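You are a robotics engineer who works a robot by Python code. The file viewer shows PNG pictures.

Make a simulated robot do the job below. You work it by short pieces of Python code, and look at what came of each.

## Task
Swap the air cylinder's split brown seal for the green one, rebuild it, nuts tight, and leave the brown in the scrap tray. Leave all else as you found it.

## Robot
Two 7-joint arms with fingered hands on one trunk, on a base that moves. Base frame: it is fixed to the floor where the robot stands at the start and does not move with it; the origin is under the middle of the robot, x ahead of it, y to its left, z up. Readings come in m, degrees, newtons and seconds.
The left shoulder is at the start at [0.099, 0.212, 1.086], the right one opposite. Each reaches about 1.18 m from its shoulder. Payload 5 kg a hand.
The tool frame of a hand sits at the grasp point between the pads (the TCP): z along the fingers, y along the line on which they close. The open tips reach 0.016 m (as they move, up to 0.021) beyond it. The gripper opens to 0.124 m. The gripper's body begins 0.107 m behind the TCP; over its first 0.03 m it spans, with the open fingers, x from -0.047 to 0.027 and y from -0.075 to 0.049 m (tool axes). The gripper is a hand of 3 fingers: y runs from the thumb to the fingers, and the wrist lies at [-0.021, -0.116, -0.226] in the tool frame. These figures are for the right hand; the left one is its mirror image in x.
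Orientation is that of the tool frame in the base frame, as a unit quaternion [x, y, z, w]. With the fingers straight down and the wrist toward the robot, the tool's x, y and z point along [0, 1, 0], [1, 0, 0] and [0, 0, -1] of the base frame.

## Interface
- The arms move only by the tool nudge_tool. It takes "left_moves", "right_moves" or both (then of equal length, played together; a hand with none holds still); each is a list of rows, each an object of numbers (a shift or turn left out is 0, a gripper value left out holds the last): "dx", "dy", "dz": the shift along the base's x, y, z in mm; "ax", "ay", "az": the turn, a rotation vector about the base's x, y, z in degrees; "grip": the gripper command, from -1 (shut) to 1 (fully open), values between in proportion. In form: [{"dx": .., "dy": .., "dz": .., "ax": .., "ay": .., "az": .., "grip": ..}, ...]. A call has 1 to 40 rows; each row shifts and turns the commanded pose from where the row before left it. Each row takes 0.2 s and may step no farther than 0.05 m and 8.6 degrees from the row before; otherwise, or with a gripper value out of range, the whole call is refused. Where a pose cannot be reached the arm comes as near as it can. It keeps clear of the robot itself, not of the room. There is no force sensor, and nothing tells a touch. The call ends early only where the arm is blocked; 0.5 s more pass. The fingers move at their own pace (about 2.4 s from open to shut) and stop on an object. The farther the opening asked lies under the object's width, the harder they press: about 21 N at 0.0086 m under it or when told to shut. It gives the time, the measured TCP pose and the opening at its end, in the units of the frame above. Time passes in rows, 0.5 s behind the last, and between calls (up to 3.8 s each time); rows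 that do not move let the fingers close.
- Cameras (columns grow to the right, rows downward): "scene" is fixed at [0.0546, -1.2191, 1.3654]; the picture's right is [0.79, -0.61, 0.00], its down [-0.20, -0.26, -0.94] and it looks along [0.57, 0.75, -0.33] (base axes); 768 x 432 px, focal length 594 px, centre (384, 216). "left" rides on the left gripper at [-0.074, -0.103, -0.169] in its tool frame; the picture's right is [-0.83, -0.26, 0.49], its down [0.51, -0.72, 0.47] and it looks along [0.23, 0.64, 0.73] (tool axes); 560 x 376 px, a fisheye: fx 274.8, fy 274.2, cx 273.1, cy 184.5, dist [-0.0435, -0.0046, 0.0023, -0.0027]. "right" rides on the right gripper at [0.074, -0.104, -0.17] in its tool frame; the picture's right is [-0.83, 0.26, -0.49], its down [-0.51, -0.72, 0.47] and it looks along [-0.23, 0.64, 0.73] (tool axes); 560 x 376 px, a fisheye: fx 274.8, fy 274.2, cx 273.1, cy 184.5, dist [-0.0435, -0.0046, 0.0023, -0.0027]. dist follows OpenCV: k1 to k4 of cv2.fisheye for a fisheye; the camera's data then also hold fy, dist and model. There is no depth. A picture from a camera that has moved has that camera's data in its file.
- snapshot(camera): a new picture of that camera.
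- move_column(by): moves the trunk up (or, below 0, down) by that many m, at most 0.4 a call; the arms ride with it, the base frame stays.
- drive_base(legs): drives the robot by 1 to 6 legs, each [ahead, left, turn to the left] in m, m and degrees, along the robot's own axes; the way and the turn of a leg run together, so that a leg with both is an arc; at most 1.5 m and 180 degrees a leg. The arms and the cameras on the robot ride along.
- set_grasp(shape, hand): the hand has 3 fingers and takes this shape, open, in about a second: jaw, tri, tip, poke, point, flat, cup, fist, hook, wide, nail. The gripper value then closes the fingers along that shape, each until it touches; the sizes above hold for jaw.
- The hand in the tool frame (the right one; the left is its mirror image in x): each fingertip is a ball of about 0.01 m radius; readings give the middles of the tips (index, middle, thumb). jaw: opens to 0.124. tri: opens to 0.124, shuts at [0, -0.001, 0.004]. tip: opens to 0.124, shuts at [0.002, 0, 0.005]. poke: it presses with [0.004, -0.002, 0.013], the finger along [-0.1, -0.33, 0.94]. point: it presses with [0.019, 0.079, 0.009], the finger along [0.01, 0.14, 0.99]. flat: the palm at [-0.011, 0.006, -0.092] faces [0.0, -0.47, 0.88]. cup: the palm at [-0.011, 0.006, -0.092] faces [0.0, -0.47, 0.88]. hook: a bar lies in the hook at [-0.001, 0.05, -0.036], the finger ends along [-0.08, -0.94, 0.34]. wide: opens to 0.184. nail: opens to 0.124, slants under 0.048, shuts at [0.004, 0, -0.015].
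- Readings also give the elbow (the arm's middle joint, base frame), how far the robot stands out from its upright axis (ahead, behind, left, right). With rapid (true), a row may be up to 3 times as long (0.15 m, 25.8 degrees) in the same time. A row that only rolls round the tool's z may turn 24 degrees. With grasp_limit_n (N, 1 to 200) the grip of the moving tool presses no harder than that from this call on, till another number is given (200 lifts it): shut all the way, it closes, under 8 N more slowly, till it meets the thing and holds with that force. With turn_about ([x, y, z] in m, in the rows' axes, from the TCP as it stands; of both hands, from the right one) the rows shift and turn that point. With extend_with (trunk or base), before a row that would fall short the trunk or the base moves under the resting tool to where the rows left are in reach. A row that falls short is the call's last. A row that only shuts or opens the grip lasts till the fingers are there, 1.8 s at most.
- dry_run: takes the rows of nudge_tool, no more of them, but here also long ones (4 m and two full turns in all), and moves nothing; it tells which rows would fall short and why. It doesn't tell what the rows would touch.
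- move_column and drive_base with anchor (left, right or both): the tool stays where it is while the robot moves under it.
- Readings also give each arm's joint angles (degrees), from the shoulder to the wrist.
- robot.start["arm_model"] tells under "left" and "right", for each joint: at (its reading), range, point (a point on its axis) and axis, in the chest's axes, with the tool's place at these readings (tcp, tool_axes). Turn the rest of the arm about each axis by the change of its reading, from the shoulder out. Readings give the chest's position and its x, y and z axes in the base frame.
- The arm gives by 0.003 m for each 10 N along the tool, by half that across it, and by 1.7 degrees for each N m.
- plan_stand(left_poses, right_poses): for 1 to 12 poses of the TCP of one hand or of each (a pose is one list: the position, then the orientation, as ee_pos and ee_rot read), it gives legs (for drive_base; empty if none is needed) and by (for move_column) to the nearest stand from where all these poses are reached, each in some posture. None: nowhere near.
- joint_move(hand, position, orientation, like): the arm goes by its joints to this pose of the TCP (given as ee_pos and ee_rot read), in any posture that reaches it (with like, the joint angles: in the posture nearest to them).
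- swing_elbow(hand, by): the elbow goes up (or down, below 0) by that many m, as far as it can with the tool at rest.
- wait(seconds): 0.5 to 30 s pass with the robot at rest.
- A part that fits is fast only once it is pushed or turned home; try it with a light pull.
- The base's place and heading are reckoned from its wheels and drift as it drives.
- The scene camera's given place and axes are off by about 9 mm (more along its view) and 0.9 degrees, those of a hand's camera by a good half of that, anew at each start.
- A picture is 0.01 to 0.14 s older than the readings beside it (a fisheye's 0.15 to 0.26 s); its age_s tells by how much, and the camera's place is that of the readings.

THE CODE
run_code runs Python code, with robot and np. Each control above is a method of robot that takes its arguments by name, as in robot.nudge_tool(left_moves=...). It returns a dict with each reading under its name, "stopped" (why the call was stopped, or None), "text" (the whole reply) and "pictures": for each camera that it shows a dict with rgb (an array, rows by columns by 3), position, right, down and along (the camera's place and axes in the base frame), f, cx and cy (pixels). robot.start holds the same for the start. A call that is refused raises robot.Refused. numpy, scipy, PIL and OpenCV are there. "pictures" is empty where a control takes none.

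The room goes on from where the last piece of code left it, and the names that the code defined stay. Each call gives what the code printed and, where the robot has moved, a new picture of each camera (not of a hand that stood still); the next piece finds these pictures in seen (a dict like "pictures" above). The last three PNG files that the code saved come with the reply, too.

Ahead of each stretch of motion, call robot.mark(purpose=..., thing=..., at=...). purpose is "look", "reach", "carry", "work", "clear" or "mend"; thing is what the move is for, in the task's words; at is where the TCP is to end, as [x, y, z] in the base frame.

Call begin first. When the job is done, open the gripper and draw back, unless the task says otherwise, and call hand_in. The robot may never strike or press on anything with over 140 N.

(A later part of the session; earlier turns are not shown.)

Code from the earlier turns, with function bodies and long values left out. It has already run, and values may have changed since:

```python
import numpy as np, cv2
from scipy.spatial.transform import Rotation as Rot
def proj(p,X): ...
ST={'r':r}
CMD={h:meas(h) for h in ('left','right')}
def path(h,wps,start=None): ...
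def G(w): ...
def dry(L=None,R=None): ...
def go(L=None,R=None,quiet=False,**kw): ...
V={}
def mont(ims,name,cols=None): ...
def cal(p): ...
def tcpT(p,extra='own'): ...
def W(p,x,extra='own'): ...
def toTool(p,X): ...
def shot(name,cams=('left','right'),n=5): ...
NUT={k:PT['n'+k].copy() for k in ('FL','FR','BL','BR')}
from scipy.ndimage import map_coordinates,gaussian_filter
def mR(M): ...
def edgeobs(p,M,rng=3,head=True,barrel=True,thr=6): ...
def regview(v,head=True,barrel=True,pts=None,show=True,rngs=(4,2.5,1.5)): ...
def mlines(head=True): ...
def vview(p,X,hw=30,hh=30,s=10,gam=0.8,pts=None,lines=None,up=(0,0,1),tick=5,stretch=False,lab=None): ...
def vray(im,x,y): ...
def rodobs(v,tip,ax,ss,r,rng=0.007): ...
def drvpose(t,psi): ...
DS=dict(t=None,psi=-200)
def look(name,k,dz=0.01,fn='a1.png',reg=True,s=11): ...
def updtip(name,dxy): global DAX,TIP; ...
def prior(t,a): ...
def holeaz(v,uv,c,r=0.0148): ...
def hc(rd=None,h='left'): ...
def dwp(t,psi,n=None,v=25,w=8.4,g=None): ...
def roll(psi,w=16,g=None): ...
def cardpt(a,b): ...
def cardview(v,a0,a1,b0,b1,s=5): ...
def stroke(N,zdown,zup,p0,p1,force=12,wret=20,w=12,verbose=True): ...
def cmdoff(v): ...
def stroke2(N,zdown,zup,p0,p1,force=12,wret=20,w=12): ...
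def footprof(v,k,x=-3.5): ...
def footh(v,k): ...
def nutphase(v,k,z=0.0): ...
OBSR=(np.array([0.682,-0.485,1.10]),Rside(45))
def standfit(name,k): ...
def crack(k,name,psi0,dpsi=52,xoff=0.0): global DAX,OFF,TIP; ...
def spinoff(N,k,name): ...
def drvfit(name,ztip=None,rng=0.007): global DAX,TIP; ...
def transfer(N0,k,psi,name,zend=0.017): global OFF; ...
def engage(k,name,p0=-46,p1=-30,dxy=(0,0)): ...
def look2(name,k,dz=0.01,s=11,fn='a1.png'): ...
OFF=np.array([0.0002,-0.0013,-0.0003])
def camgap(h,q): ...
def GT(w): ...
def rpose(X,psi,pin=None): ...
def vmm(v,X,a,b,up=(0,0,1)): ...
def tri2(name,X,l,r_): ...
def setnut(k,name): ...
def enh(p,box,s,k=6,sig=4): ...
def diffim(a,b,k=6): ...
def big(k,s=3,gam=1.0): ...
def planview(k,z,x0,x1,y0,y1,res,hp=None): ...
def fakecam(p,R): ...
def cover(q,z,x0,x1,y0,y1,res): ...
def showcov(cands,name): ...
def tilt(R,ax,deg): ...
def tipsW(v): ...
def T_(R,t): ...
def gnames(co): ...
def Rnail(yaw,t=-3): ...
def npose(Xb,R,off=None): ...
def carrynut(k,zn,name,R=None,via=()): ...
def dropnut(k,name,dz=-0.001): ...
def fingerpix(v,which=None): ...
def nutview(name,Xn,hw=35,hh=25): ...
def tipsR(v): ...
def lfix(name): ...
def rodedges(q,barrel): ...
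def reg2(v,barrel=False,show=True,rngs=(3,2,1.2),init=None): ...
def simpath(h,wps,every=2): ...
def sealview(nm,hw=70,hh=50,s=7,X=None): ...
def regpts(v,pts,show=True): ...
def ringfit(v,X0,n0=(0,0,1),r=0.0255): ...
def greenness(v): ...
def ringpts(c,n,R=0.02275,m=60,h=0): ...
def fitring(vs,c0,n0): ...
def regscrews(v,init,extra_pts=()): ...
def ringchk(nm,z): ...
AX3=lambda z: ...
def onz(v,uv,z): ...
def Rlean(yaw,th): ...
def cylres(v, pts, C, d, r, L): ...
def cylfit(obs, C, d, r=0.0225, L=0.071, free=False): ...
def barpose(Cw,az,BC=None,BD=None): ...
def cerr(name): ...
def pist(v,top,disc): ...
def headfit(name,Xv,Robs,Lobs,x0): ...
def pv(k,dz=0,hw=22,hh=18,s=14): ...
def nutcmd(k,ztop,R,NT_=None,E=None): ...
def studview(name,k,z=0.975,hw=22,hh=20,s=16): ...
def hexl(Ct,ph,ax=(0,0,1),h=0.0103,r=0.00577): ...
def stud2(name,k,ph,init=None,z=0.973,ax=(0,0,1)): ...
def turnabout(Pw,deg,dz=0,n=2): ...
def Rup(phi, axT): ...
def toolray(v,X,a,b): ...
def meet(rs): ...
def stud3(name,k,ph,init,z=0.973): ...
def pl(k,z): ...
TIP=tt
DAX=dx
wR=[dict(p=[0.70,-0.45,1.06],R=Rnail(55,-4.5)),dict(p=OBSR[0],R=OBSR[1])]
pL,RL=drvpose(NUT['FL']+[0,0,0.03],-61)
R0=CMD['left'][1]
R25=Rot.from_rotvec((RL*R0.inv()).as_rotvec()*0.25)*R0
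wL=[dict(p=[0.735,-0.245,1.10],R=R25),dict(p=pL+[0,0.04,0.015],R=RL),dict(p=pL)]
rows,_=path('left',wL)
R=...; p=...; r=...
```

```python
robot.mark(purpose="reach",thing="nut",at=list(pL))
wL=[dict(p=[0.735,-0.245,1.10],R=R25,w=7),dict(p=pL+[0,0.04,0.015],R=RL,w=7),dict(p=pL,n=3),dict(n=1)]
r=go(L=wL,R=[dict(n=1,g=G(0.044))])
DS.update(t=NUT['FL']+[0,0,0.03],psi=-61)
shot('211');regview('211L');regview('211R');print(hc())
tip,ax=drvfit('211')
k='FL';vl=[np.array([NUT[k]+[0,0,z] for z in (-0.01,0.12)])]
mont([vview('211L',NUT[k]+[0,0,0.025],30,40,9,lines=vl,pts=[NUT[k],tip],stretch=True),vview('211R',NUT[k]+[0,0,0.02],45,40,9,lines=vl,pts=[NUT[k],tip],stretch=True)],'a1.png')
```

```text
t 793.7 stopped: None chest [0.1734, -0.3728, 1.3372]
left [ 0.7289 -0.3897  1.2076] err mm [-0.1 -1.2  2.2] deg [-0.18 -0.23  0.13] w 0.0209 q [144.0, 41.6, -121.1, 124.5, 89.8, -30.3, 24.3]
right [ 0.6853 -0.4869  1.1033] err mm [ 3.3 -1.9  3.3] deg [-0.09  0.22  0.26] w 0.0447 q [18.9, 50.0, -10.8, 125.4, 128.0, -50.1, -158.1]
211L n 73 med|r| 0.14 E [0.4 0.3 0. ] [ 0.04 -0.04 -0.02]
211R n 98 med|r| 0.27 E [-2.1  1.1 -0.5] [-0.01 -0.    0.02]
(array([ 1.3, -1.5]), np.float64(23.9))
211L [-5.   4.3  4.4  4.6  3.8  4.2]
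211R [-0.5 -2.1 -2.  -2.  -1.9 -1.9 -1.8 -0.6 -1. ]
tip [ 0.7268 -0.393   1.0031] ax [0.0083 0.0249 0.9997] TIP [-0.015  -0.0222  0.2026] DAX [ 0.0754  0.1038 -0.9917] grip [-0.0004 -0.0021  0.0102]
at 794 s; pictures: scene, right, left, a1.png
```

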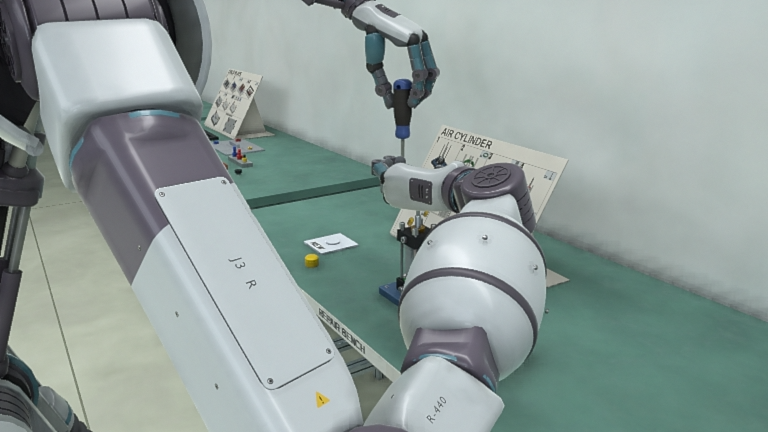

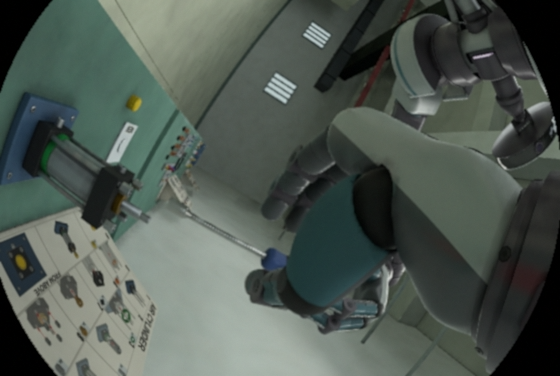

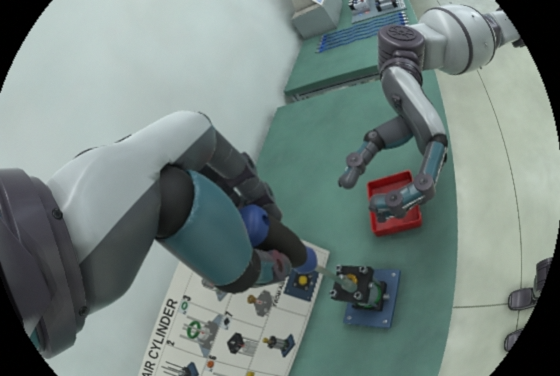

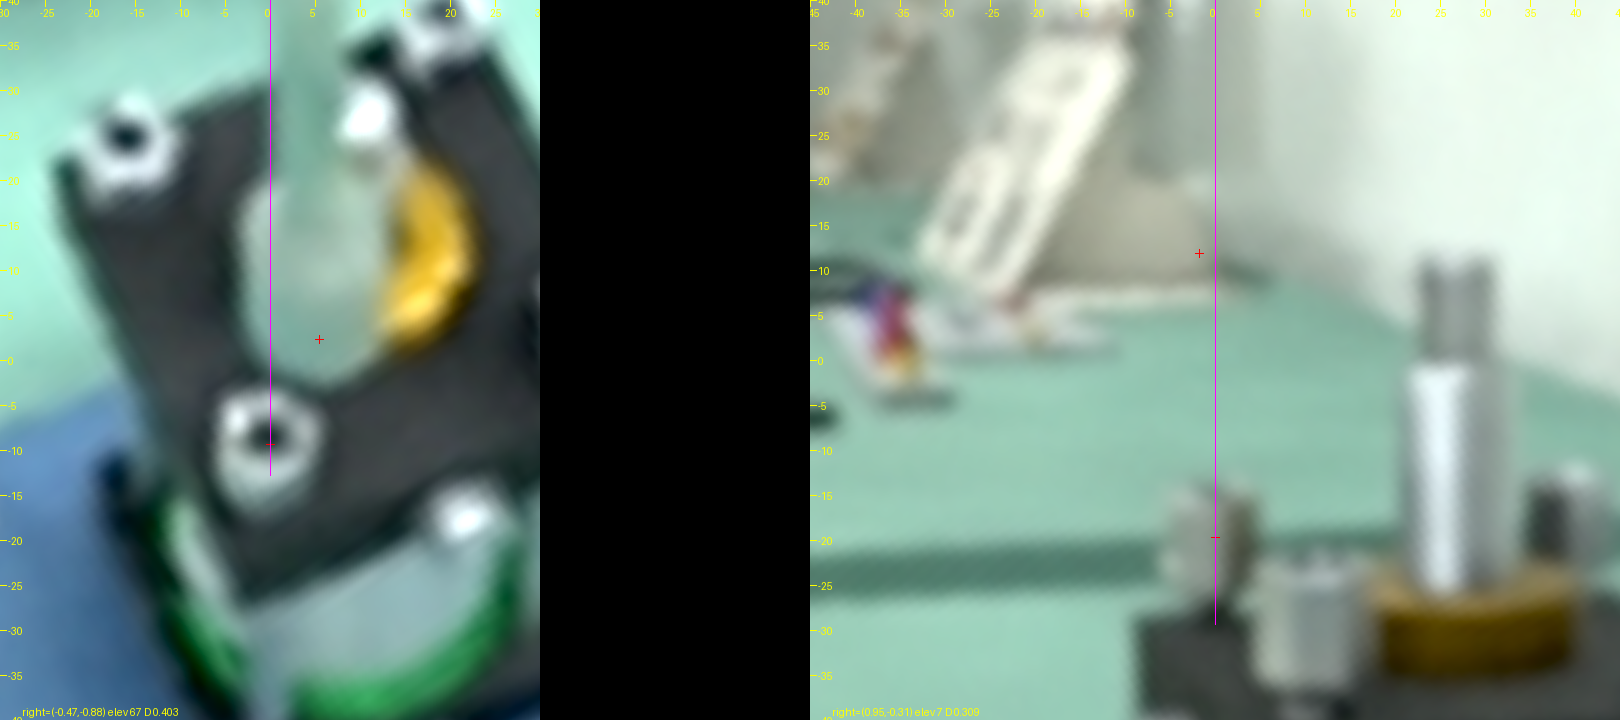

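```python
mont([vview('211R',NUT[k]+[0,0,0.07],70,100,4,pts=[NUT[k],tip],stretch=True,tick=10),vview('211R',NUT[k]+[0,0,0.04],30,44,9,pts=[NUT[k],tip],stretch=False,gam=1.3)],'a1.png')
```

```text
at 794 s; pictures: a1.png
```

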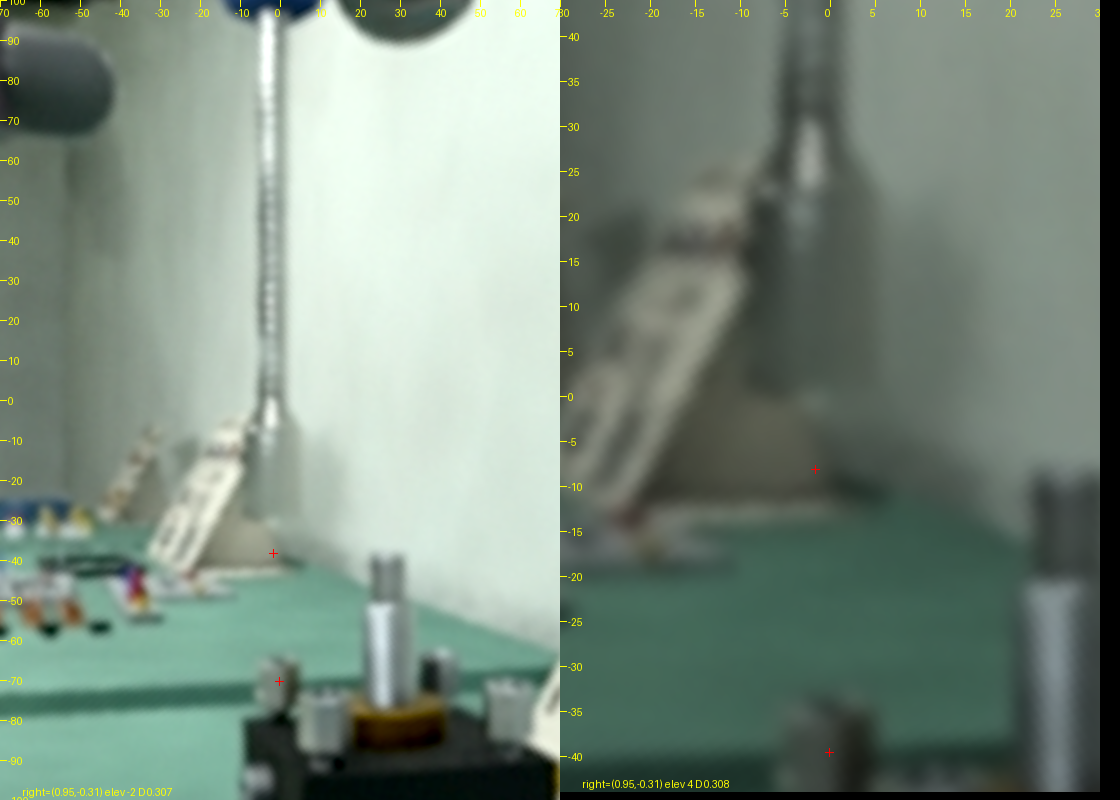

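```python
c=[]
for n_,p in V.items():
    if isinstance(p,dict) and p.get('cam')=='right' and 'read' in p:
        rd=p['read']
        if np.linalg.norm(np.array(rd['right_ee_pos'])-OBSR[0])<0.02 and rd['left_ee_pos'][2]>1.14:
            c.append(n_);print(n_,rd['left_ee_pos'],rd['left_grip_width'],'extra' in p)
```

```text
14R [0.7299, -0.4256, 1.184] 0.0201 True
15R [0.7286, -0.4262, 1.1741] 0.0201 True
16R [0.7276, -0.425, 1.1702] 0.0207 True
17R [0.7288, -0.4252, 1.1717] 0.0206 True
18R [0.7294, -0.4265, 1.1745] 0.0206 True
19R [0.7242, -0.4261, 1.1687] 0.0207 True
20R [0.7152, -0.4362, 1.1671] 0.0017 True
21R [0.7206, -0.4335, 1.166] 0.059 True
27R [0.7274, -0.4295, 1.1603] 0.0198 True
28R [0.7276, -0.4321, 1.1604] 0.021 True
29R [0.7272, -0.4301, 1.162] 0.0208 True
30R [0.7272, -0.4312, 1.1643] 0.0244 True
31R [0.7274, -0.4295, 1.1674] 0.0218 True
32R [0.7278, -0.4314, 1.1683] 0.0221 True
33aR [0.7278, -0.4302, 1.1603] 0.0209 True
37R [0.7263, -0.4294, 1.1778] 0.0204 True
38R [0.7693, -0.4347, 1.1767] 0.021 True
39R [0.7678, -0.4403, 1.1689] 0.021 True
40R [0.7724, -0.4374, 1.1625] 0.0207 True
41R [0.7714, -0.4385, 1.1611] 0.0213 True
42R [0.7681, -0.4404, 1.1594] 0.0212 True
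43R [0.7681, -0.4402, 1.1555] 0.0455 True
45R [0.7673, -0.4339, 1.1627] 0.0251 True
46R [0.7727, -0.3914, 1.1722] 0.0255 True
47R [0.769, -0.394, 1.1643] 0.026 True
48R [0.7682, -0.3937, 1.1649] 0.0251 True
49R [0.7701, -0.3916, 1.1696] 0.0245 True
50R [0.7686, -0.393, 1.1667] 0.0245 True
51R [0.7681, -0.3952, 1.1647] 0.0245 True
52R [0.7678, -0.3928, 1.1636] 0.0242 True
53R [0.7688, -0.3934, 1.156] 0.0232 True
56R [0.7726, -0.3914, 1.1627] 0.0235 True
57R [0.7299, -0.388, 1.1709] 0.0235 True
58R [0.727, -0.3949, 1.1644] 0.0235 True
59R [0.7265, -0.392, 1.1669] 0.0235 True
60R [0.728, -0.3929, 1.1613] 0.0239 True
63R [0.729, -0.3876, 1.1634] 0.0244 True
64R [0.7289, -0.3882, 1.1794] 0.023 True
211R [0.7289, -0.3897, 1.2076] 0.0209 True
at 794 s; pictures: none, as the robot has not moved
```

```python
mont([vview(v,NUT['FL']+[0,0,0.07],22,100,5,pts=[NUT['FL'],NUT['FL']-[0,0,0.01]],stretch=True,tick=10,lab=v) for v in ('57R','58R','60R','63R','64R','211R')],'a1.png')
for v in ('57L','60L','63L','64L'): print(v,tcpT(V[v])[:3,3])
```

```text
57L [ 0.7318 -0.3874  1.172 ]
60L [ 0.7285 -0.3927  1.1616]
63L [ 0.7314 -0.3875  1.1638]
64L [ 0.7301 -0.3875  1.1791]
at 794 s; pictures: a1.png
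```

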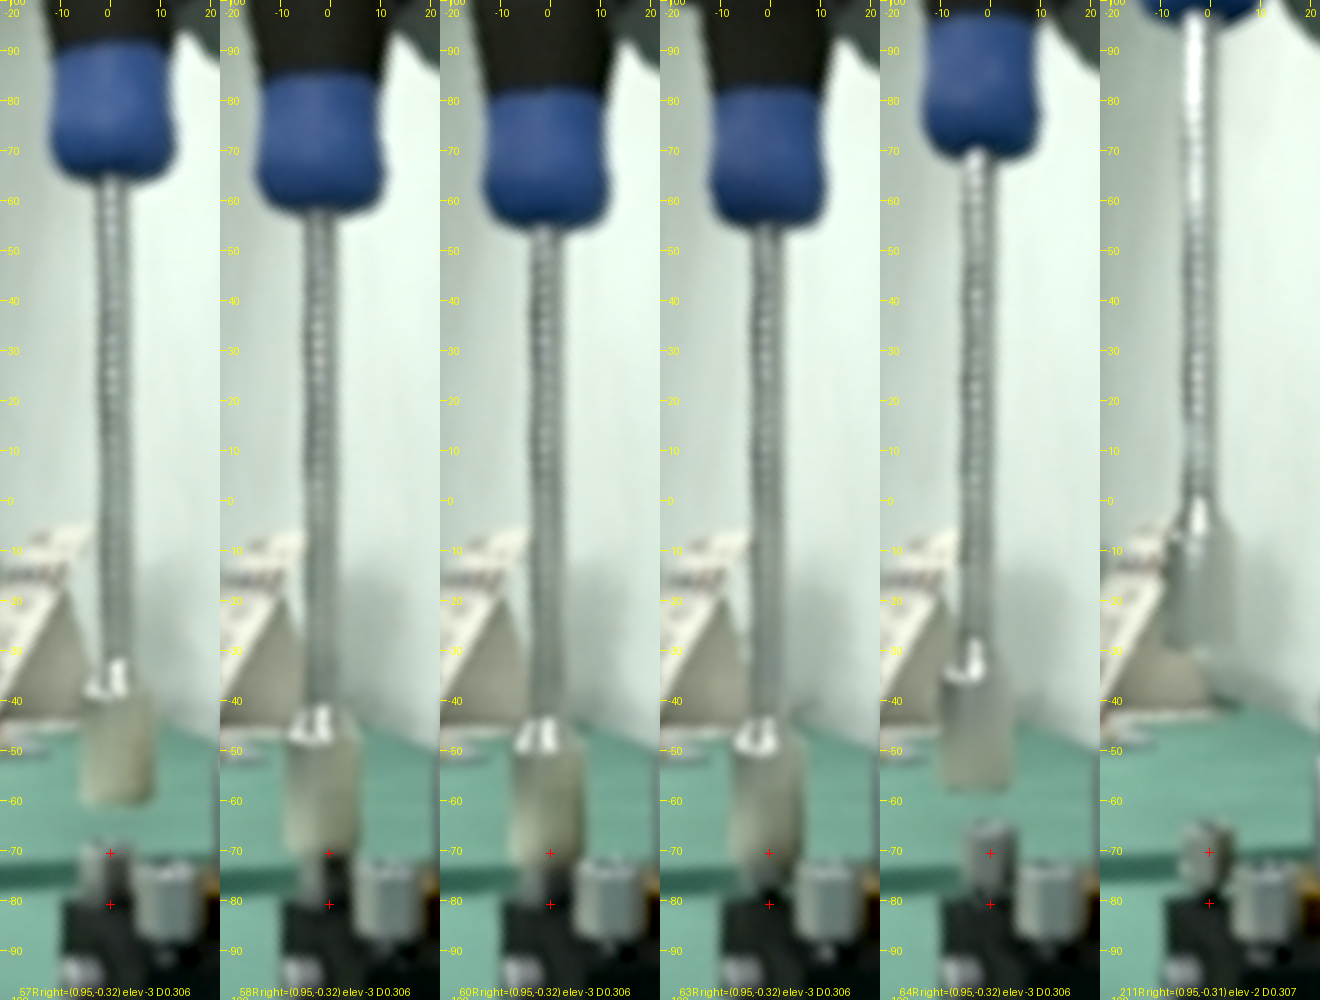

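```python
T=tcpT(V['211L']);tip=W(V['211L'],TIP);ax=W(V['211L'],TIP+DAX)-tip
tip=tip+ax*(1.0112-tip[2])/ax[2];TIP=toTool(V['211L'],tip)
tip,ax=drvfit('211',ztip=1.0112)
OFF=cmdoff('211L');print(OFF)
OFF=np.array([0.0003,-0.001,0.001])
p,R=drvpose(NUT['FL']+[0,0,0.010],-61);print(p,CMD['left'][0])
robot.mark(purpose="reach",thing="nut",at=list(p))
DS.update(t=tip.copy())
go(dwp(NUT['FL']+[0,0,0.010],-61,n=3)+[dict(n=1)])
err=look('212','FL',dz=0.012)
```

```text
211L [-0.4 -0.2  8.   6.   6.9  0.3]
211R [-0.4 -0.3 -0.4 -0.4 -0.4 -0.5  0.8  0.4  0.2]
tip [ 0.726  -0.3923  1.0112] ax [0.0198 0.0253 0.9995] TIP [-0.0149 -0.0222  0.1944] DAX [ 0.0855  0.1089 -0.9904] grip [ 0.0017 -0.001   0.0023]
[-0.0004 -0.0004  0.002 ]
[ 0.7285 -0.3892  1.176 ] [ 0.729  -0.3885  1.2054]
t 795.0 stopped: None chest [0.1741, -0.3722, 1.3346]
left [ 0.7279 -0.3904  1.1766] err mm [-0.6 -1.2  0.6] deg [ 0.14 -0.08  0.03] w 0.0209 q [143.8, 40.2, -123.5, 125.8, 81.8, -29.3, 30.3]
right [ 0.6834 -0.4875  1.1027] err mm [ 1.4 -2.5  2.7] deg [0.06 0.29 0.26] w 0.0447 q [19.2, 50.2, -10.6, 125.7, 128.1, -49.9, -157.8]
212L n 85 med|r| 0.25 E [0.7 0.5 0.1] [ 0.03 -0.03  0.  ]
212R n 93 med|r| 0.37 E [-0.9  1.2 -0.5] [-0.03 -0.06 -0.01]
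tip by left pose [0.  0.7 9.8] ax [-0.0013 -0.0022  1.    ]
212L [ 0.2 -0.1 -0.1  0.3  8.2  7. ]
212R [-8.1 -1.9 -1.9 -2.1 -2.2 -2.1 -2.3 -2.4 -2.4]
tip off by shaft (mm) [-3.6  2.3] in-hand part [-3.6  1.6] cond 0.99
at 795 s; pictures: scene, left, a1.png
```

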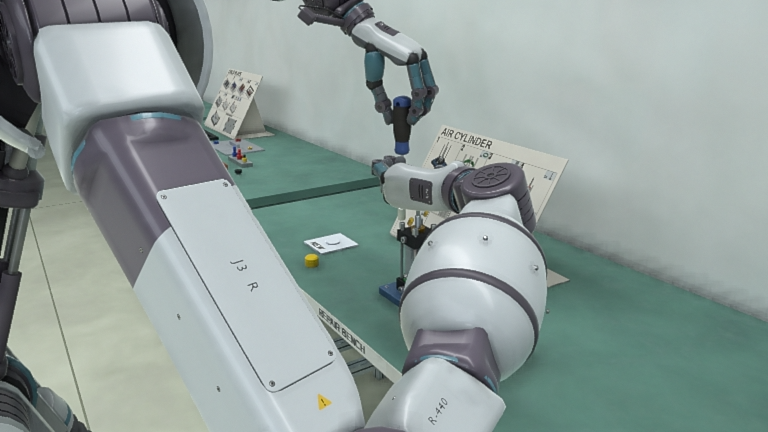

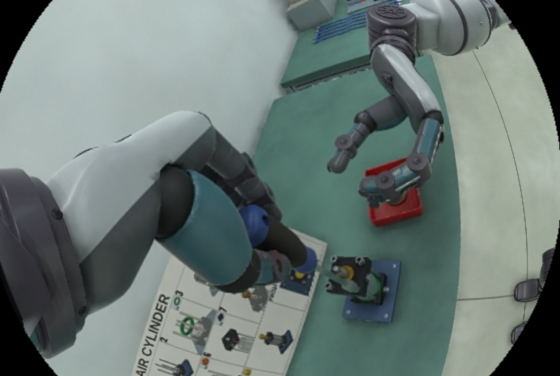

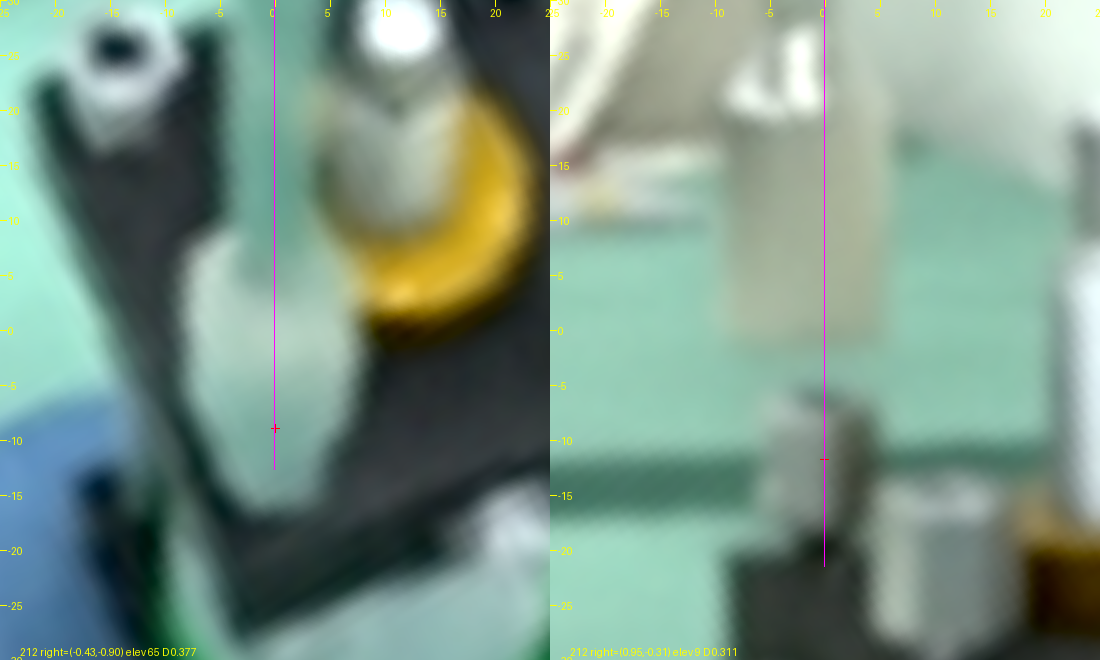

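```python
def barcen(v,X,wmm,hh=1.5,rng=3.0,wr=1.2):
    q=cal(V[v]);X=np.array(X,float);d=X-q['position'];d/=np.linalg.norm(d);rt=np.cross(d,[0,0,1]);rt/=np.linalg.norm(rt);upv=np.cross(rt,d)
    ts=np.arange(-14,14.01,0.1);U=proj(q,X+ts[None,:,None]*rt/1000+np.linspace(-hh,hh,7)[:,None,None]*upv/1000)
    sm=V[v]['rgb'].astype(float)
    I=np.stack([map_coordinates(sm[...,c],[U[...,1]-.5,U[...,0]-.5],order=3,mode='nearest') for c in range(3)],-1).mean(0)
    J=np.c_[I.mean(1),3*(I[:,0]-I[:,1]),2*(I[:,2]-I[:,1])];g=np.linalg.norm(J[8:]-J[:-8],axis=1);t=ts[4:-4]
    best=None
    for w in np.arange(wmm-wr,wmm+wr+.01,0.1):
        k=int(round(w/0.1));sc=np.sqrt(g[k:]*g[:-k]);tc=(t[k:]+t[:-k])/2;sc=sc*(np.abs(tc)<rng);j=sc.argmax()
        if best is None or sc[j]>best[0]: best=(sc[j],tc[j],w)
    return round(best[1],2),round(best[2],1),round(best[0]),np.round(rt[:2],2)
X=NUT['FL']
for z in (0.014,0.018,0.022): print('sock R',barcen('212R',X+[0,0,z],15))
for z in (0.002,-0.001): print('nut R',barcen('212R',X+[0,0,z],11),barcen('211R',X+[0,0,z],11))
for z in (0.02,0.03): print('sock L',barcen('212L',X+[0,0,z],15.5))
for z in (0.004,0.0): print('nut L',barcen('211L',X+[0,0,z],11))
```

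```text
sock R (np.float64(-2.45), np.float64(14.9), 15, array([ 0.95, -0.31]))
sock R (np.float64(-1.75), np.float64(14.9), 17, array([ 0.95, -0.31]))
sock R (np.float64(-1.65), np.float64(14.9), 14, array([ 0.95, -0.31]))
nut R (np.float64(-0.4), np.float64(10.6), 16, array([ 0.95, -0.31])) (np.float64(0.15), np.float64(10.1), 17, array([ 0.95, -0.31]))
nut R (np.float64(-0.2), np.float64(10.6), 14, array([ 0.95, -0.31])) (np.float64(-0.55), np.float64(11.3), 13, array([ 0.95, -0.31]))
sock L (np.float64(-0.15), np.float64(15.5), 21, array([-0.43, -0.9 ]))
sock L (np.float64(-0.0), np.float64(15.4), 23, array([-0.43, -0.9 ]))
nut L (np.float64(-0.0), np.float64(11.2), 19, array([-0.47, -0.88]))
nut L (np.float64(-0.2), np.float64(11.6), 18, array([-0.47, -0.88]))
at 795 s; pictures: none, as the robot has not moved
```

```python
def socoff(name,k,ztip,nR=0.0,nL=0.0):
    X=NUT[k];o={}
    r_=[barcen(name+'R',[X[0],X[1],ztip+z],15,wr=0.6) for z in (0.004,0.007,0.010,0.013)]
    l_=[barcen(name+'L',[X[0],X[1],ztip+z],15.4,wr=0.6) for z in (0.004,0.010,0.016)]
    print('R',[float(a[0]) for a in r_],'L',[float(a[0]) for a in l_])
    A=np.array([r_[0][3],l_[0][3]]);b=np.array([np.median([a[0] for a in r_])-nR,np.median([a[0] for a in l_])-nL])
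    e=np.linalg.solve(A,b);print('socket - nut (mm)',np.round(e,2),'det',round(np.linalg.det(A),2));return e/1000
def see(name,k,dz=0.008,s=11):
    shot(name);regview(name+'L',show=False);regview(name+'R',show=False)
    X=NUT[k];vl=[np.array([X+[0,0,z] for z in (-0.01,0.1)])]
    mont([vview(name+'L',X+[0,0,dz+0.01],25,30,s,lines=vl,pts=[X],stretch=True,lab=name),vview(name+'R',X+[0,0,dz],25,30,s,lines=vl,pts=[X],stretch=True,lab=name)],'a1.png')
    print('tip by left pose',np.round((W(V[name+'L'],TIP)-X)*1000,1),'z err',round((ST['r']['left_ee_pos'][2]-CMD['left'][0][2])*1000,1),hc(),ST['r']['left_fingertips'][2])
go(dwp(DS['t']+[0.0013,-0.0006,-0.004],-61,n=2)+[dict(n=1)],quiet=True)
see('213','FL');e=socoff('213','FL',0.9785,-0.4,-0.1)
```

```text
tip by left pose [1.1 0.6 6.4] z err 2.4 (array([ 0.7, -2.2]), np.float64(24.2)) [0.0011, -0.0264, 0.0045]
R [-0.15, 0.25, -0.2, 0.2] L [-1.0, -0.95, -0.85]
socket - nut (mm) [0.65 0.63] det -0.99
at 796 s; pictures: scene, left, a1.png
```

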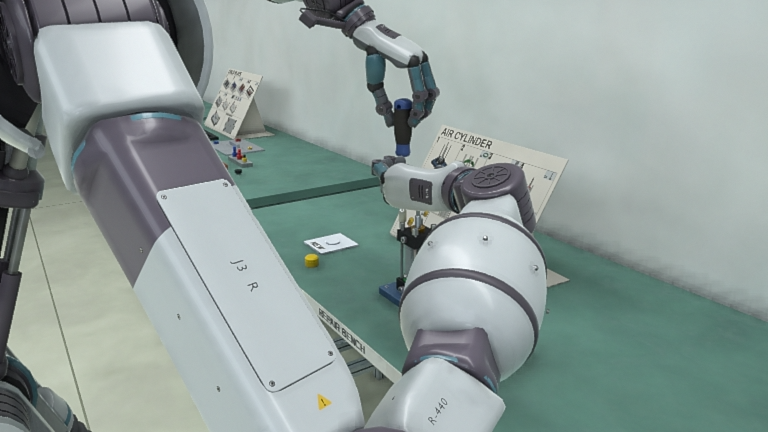

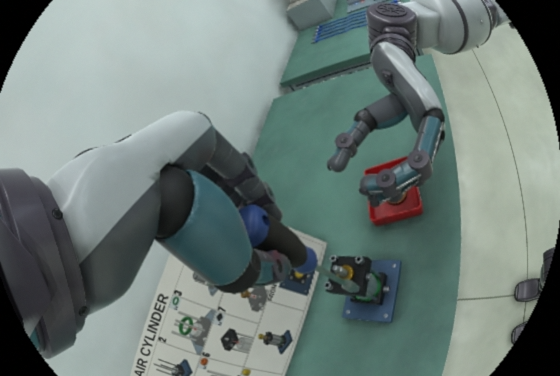

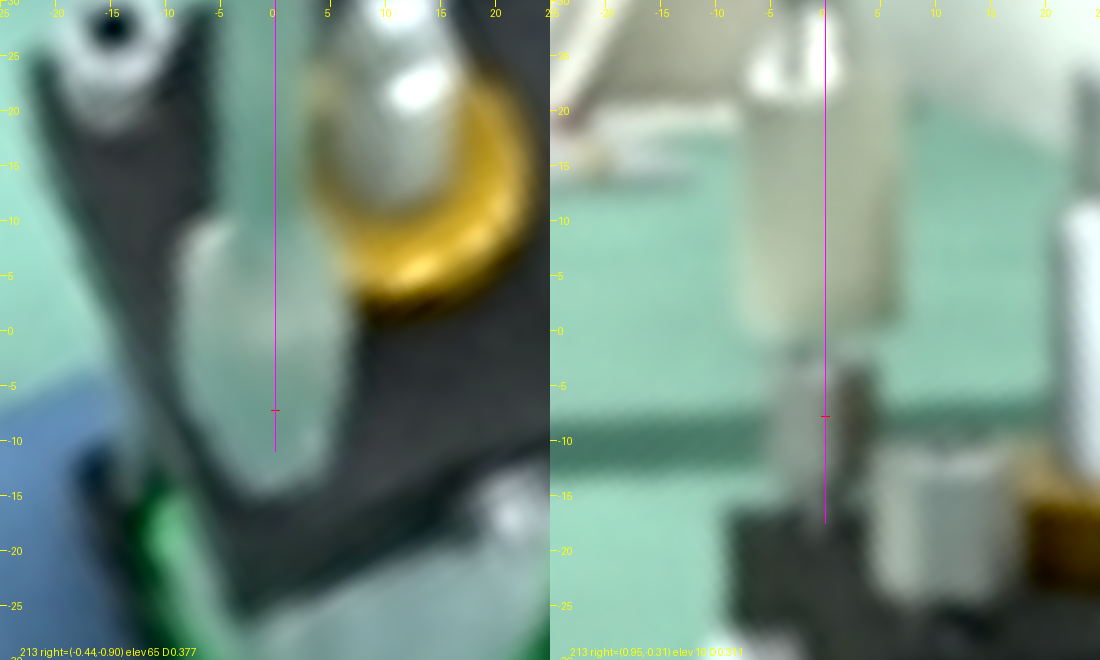

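```python
robot.mark(purpose="work",thing="nut",at=list(drvpose(NUT['FL']+[0,0,-0.006],-61)[0]))
go(dwp(DS['t']+[-0.0003,-0.0004,-0.005],-61,n=2)+[dict(n=1)],quiet=True)
see('214','FL');e=socoff('214','FL',0.975,-0.4,-0.1)
```

```text
tip by left pose [ 1.1 -0.7  3.8] z err 3.8 (array([ 0.8, -1.4]), np.float64(23.5)) [0.0013, -0.0249, 0.0037]
R [0.9, 0.95, 0.6, 1.15] L [-1.0, -0.85, -0.8]
socket - nut (mm) [1.44 0.14] det -0.99
at 796 s; pictures: scene, a1.png
```

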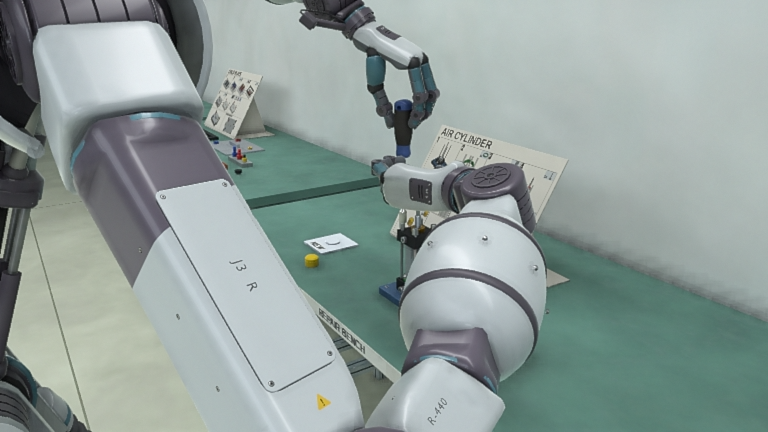

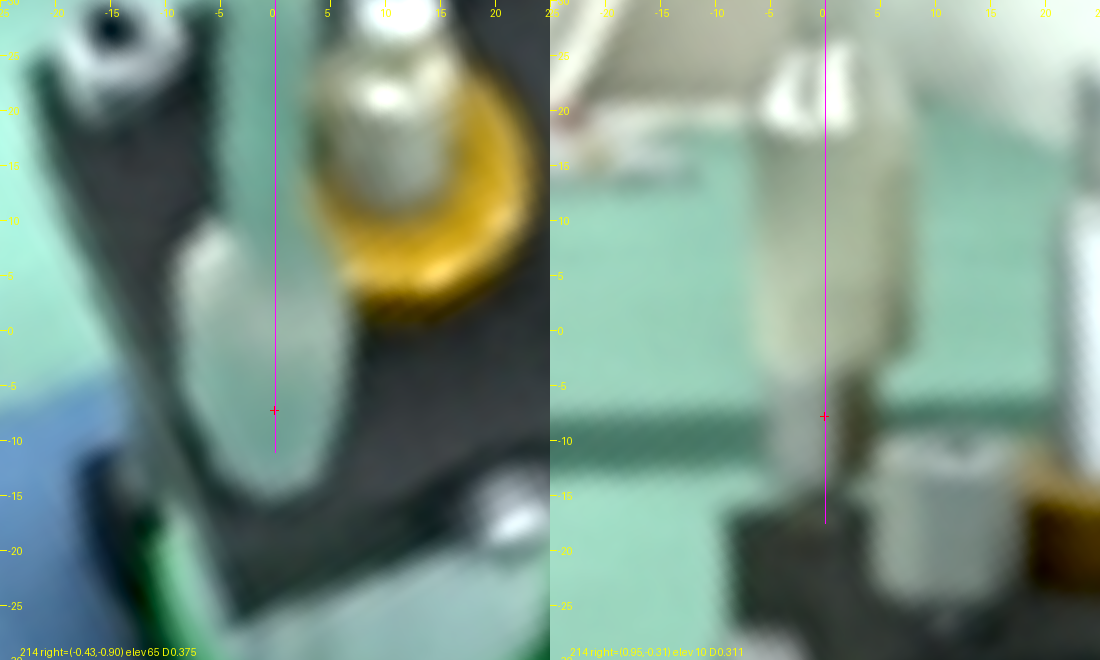

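```python
t=DS['t'].copy()
go(dwp(t+[-0.0013,0,0.003],-61,n=1)+[dict(n=2)]+dwp(t+[-0.0013,0,-0.0005],-61,n=2)+[dict(n=1)],quiet=True)
see('215','FL');e=socoff('215','FL',0.975,-0.4,-0.1)
```

```text
tip by left pose [-0.1  0.3  4.2] z err 4.7 (array([ 0.8, -1.4]), np.float64(23.5)) [0.0013, -0.0249, 0.0037]
R [0.65, 0.6, 0.8, 0.95] L [-1.15, -1.1, -1.0]
socket - nut (mm) [1.34 0.47] det -0.99
at 798 s; pictures: scene, a1.png
```

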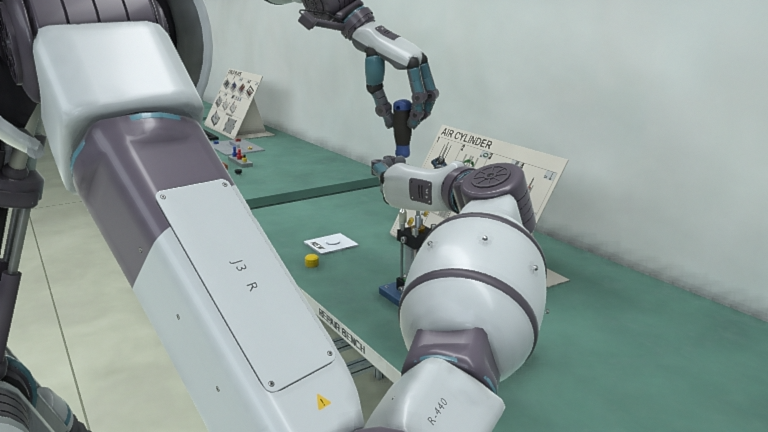

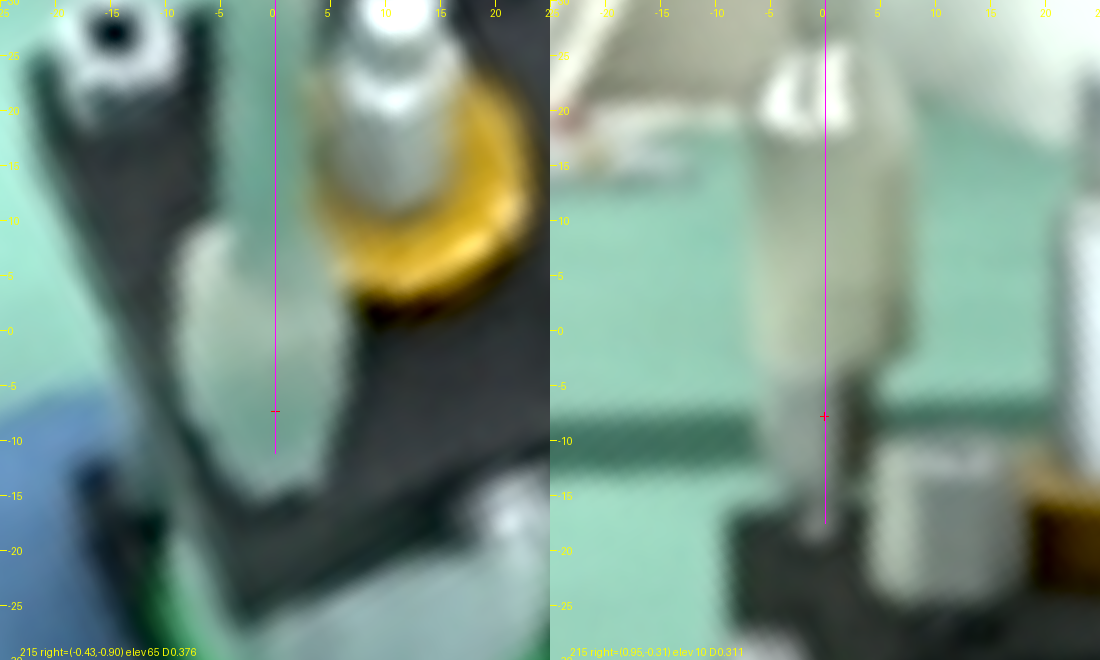

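```python
t=DS['t'].copy()
go(dwp(t+[0,0,0.0052],-61,n=1)+[dict(n=1)]+dwp(t+[-0.0012,-0.0004,0.0052],-61,n=1)+[dict(n=2)],quiet=True)
see('216','FL');e=socoff('216','FL',0.978,-0.4,-0.1)
```

```text
tip by left pose [-0.7  0.3  5.7] z err 2.0 (array([ 0.5, -1.9]), np.float64(23.9)) [-0.0001, -0.0257, 0.0036]
R [3.0, 3.0, 3.0, 3.0] L [-2.8, -2.8, -2.85]
socket - nut (mm) [3.94 1.12] det -0.99
at 799 s; pictures: scene, a1.png
```

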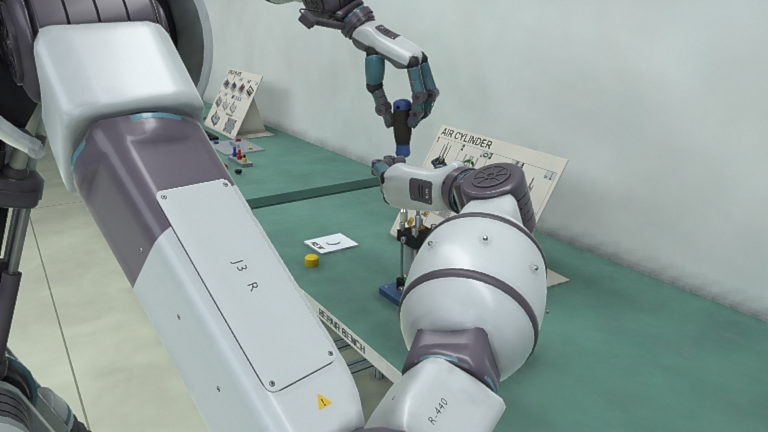

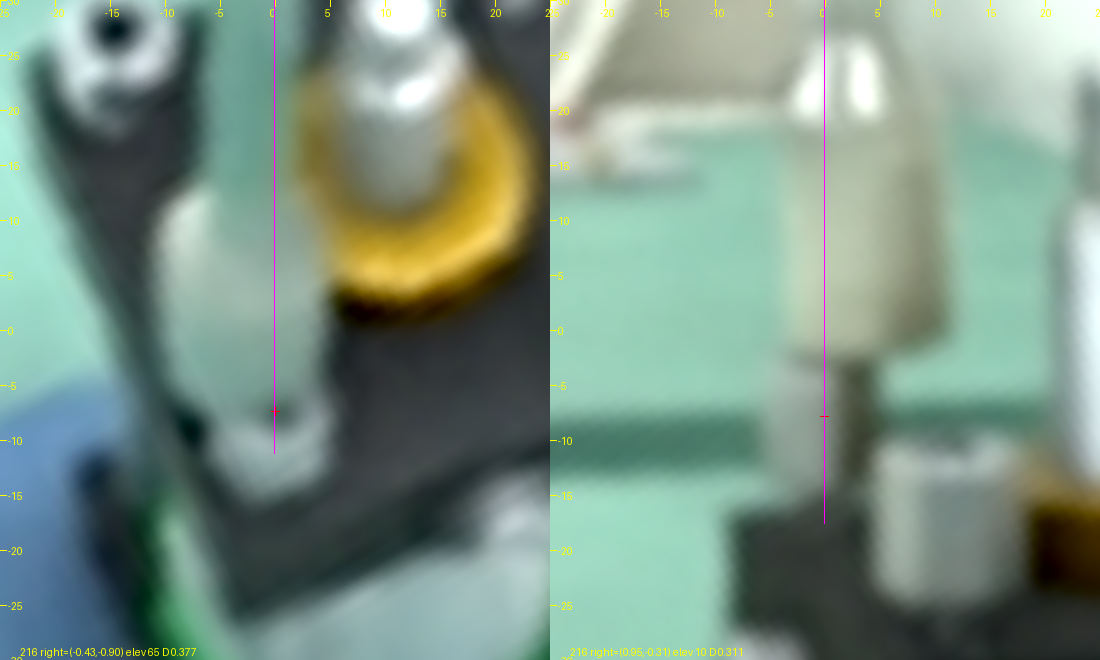

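```python
def socoff(name,k,ztip,nR=0.0,nL=0.0,rng=6):
    X=NUT[k];o={}
    r_=[barcen(name+'R',[X[0],X[1],ztip+z],15,wr=0.6,rng=rng) for z in (0.004,0.007,0.010,0.013)]
    l_=[barcen(name+'L',[X[0],X[1],ztip+z],15.4,wr=0.6,rng=rng) for z in (0.004,0.010,0.016)]
    print('R',[float(a[0]) for a in r_],'L',[float(a[0]) for a in l_])
    A=np.array([r_[0][3],l_[0][3]]);b=np.array([np.median([a[0] for a in r_])-nR,np.median([a[0] for a in l_])-nL])
    e=np.linalg.solve(A,b);print('socket - nut (mm)',np.round(e,2),'det',round(np.linalg.det(A),2));return e/1000
e=socoff('216','FL',0.978,-0.4,-0.1)
for nm in ('212','213','214','215','216'):
    g_=W(V[nm+'L'],np.r_[hc(V[nm+'L']['read'])[0]/1000,0.004]);print(nm,'grip-nut',np.round((g_-NUT['FL'])*1000,1),[float(barcen(nm+'R',NUT['FL']+[0,0,z],6.8,wr=0.4,rng=6)[0]) for z in (0.05,0.07,0.09,0.11)])
print([V[n+'L']['read']['left_fingertips'] for n in ('212','216')])
```

```text
R [4.0, 4.0, 3.95, 3.65] L [-2.8, -2.8, -2.85]
socket - nut (mm) [4.83 0.69] det -0.99
212 grip-nut [ -1.4   0.7 201.9] [-2.15, -2.35, -2.3, -2.6]
213 grip-nut [ -0.    0.6 198.5] [-0.6, -0.85, -0.85, -1.25]
214 grip-nut [  0.1  -0.9 195.9] [-0.0, 0.4, -0.05, 0.1]
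215 grip-nut [ -1.2   0.2 196.4] [0.05, -0.2, -0.45, -0.75]
216 grip-nut [ -2.1   0.2 197.8] [-3.7, 1.9, 1.3, 0.4]
[[[-0.0091, 0.02, 0.0049], [0.0143, 0.0179, 0.0048], [0.0011, -0.0264, 0.0045]], [[-0.0091, 0.02, 0.0049], [0.0152, 0.0169, 0.004], [-0.0001, -0.0257, 0.0036]]]
at 799 s; pictures: none, as the robot has not moved
```

```python
def settip(name,k,e,ztip,nut=(0,0)):
    """e: socket - nut in m"""
    global TIP,DAX,OFF
    v=V[name+'L'];tip=np.r_[NUT[k][:2]+e+np.array(nut),ztip];g_=W(v,np.r_[hc(v['read'])[0]/1000,0.004])
    TIP=toTool(v,tip);DAX=toTool(v,g_)-TIP;DAX/=np.linalg.norm(DAX);OFF=cmdoff(name+'L');DS['t']=tip.copy()
    print('TIP',TIP,'DAX',DAX,'OFF',OFF,'lean',np.round(np.degrees((g_-tip)[:2]/0.19),1))
NO=np.array([-0.00035,0.00025])
settip('216','FL',e,0.9775,NO)
tgt=np.r_[NUT['FL'][:2]+NO,0.9790]
go(dwp(tgt,-61,n=2)+[dict(n=2)],quiet=True)
see('217','FL');e=socoff('217','FL',0.979,-0.4,-0.1)
```

```text
TIP [-0.01   -0.0201  0.194 ] DAX [ 0.0547  0.0954 -0.9939] OFF [0.0008 0.0006 0.001 ] lean [-2.  -0.2]
tip by left pose [ 1.1 -0.3  7.8] z err 1.4 (array([ 0.5, -1.9]), np.float64(23.9)) [-0.0001, -0.0257, 0.0036]
R [-0.05, 0.1, 0.3, 0.6] L [-0.05, -0.15, -0.2]
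socket - nut (mm) [ 0.56 -0.23] det -0.98
at 800 s; pictures: scene, a1.png
```

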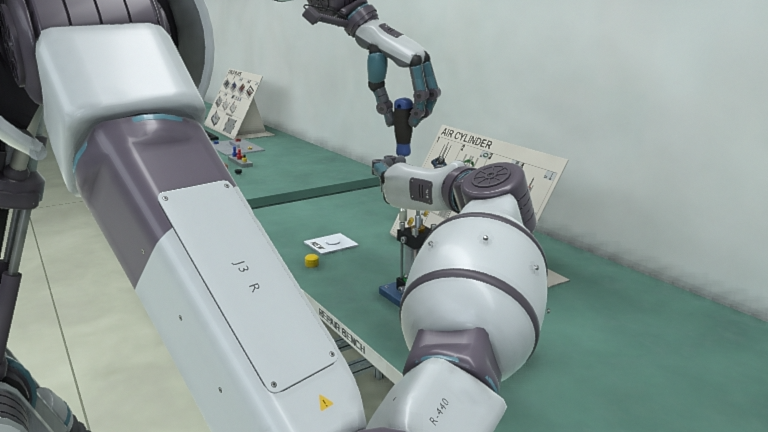

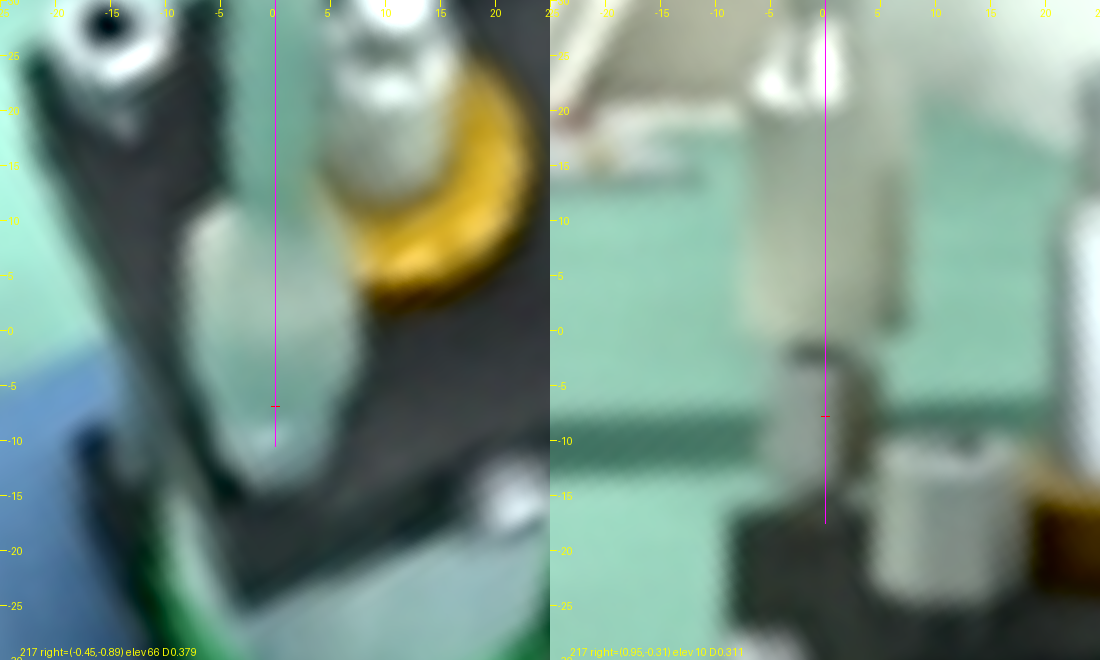

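```python
t=DS['t'].copy()
go(dwp(t+[-0.0006,0.0002,-0.001],-61,n=1)+dwp(t+[-0.0006,0.0002,-0.005],-61,n=2)+[dict(n=1)],quiet=True)
see('218','FL');e=socoff('218','FL',0.975,-0.4,-0.1)
```

```text
tip by left pose [-1.   0.1  4.6] z err 3.4 (array([ 0.7, -1.8]), np.float64(23.8)) [0.0011, -0.0256, 0.0044]
R [-1.5, -1.45, -1.5, -1.75] L [0.2, 0.3, 0.2]
socket - nut (mm) [-1.09  0.21] det -0.99
at 801 s; pictures: scene, a1.png
```

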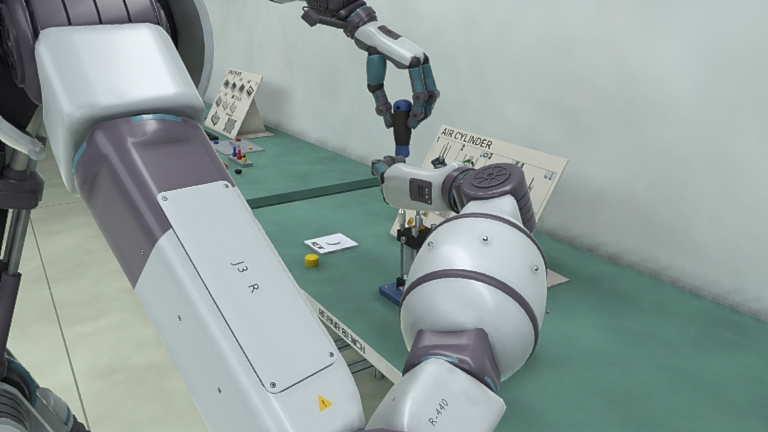

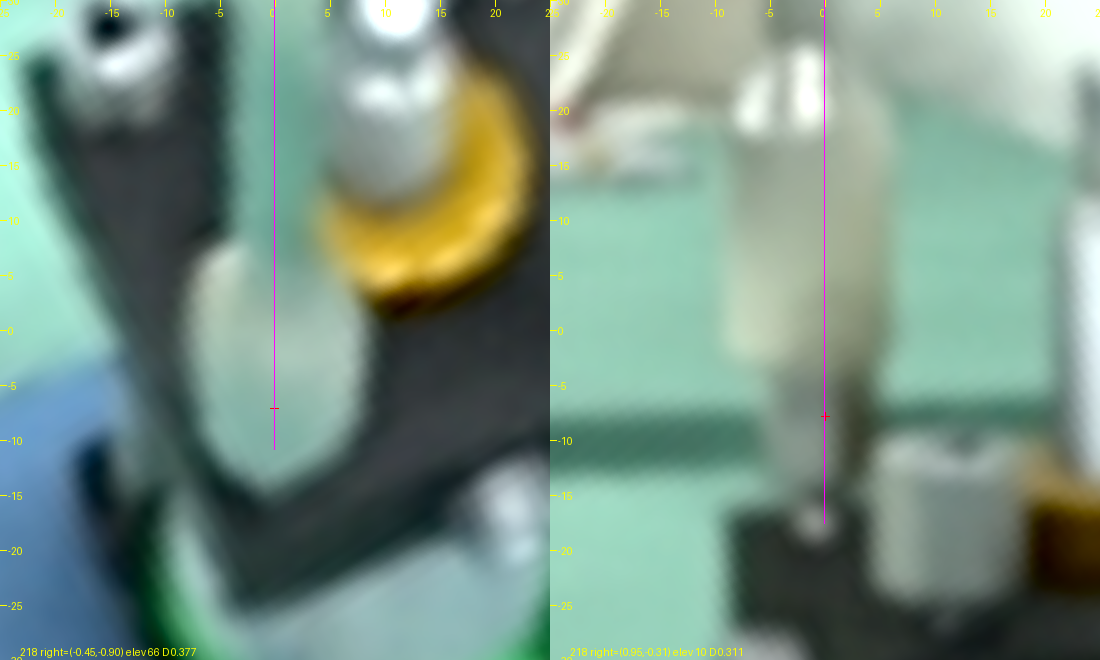

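```python
t=DS['t'].copy()
go(dwp(t+[0,0,0.0035],-61,n=1)+dwp(t+[0.0005,0,0.0035],-61,n=1)+[dict(n=2)],quiet=True)
see('219','FL');e=socoff('219','FL',0.977,-0.4,-0.1)
```

```text
tip by left pose [-0.9  1.2  6.2] z err 1.9 (array([ 1.5, -1.6]), np.float64(24.0)) [0.0011, -0.0256, 0.0044]
R [-4.45, -4.65, -4.45, -4.25] L [1.55, 1.4, 1.25]
socket - nut (mm) [-4.13  0.4 ] det -0.98
at 802 s; pictures: scene, a1.png
```

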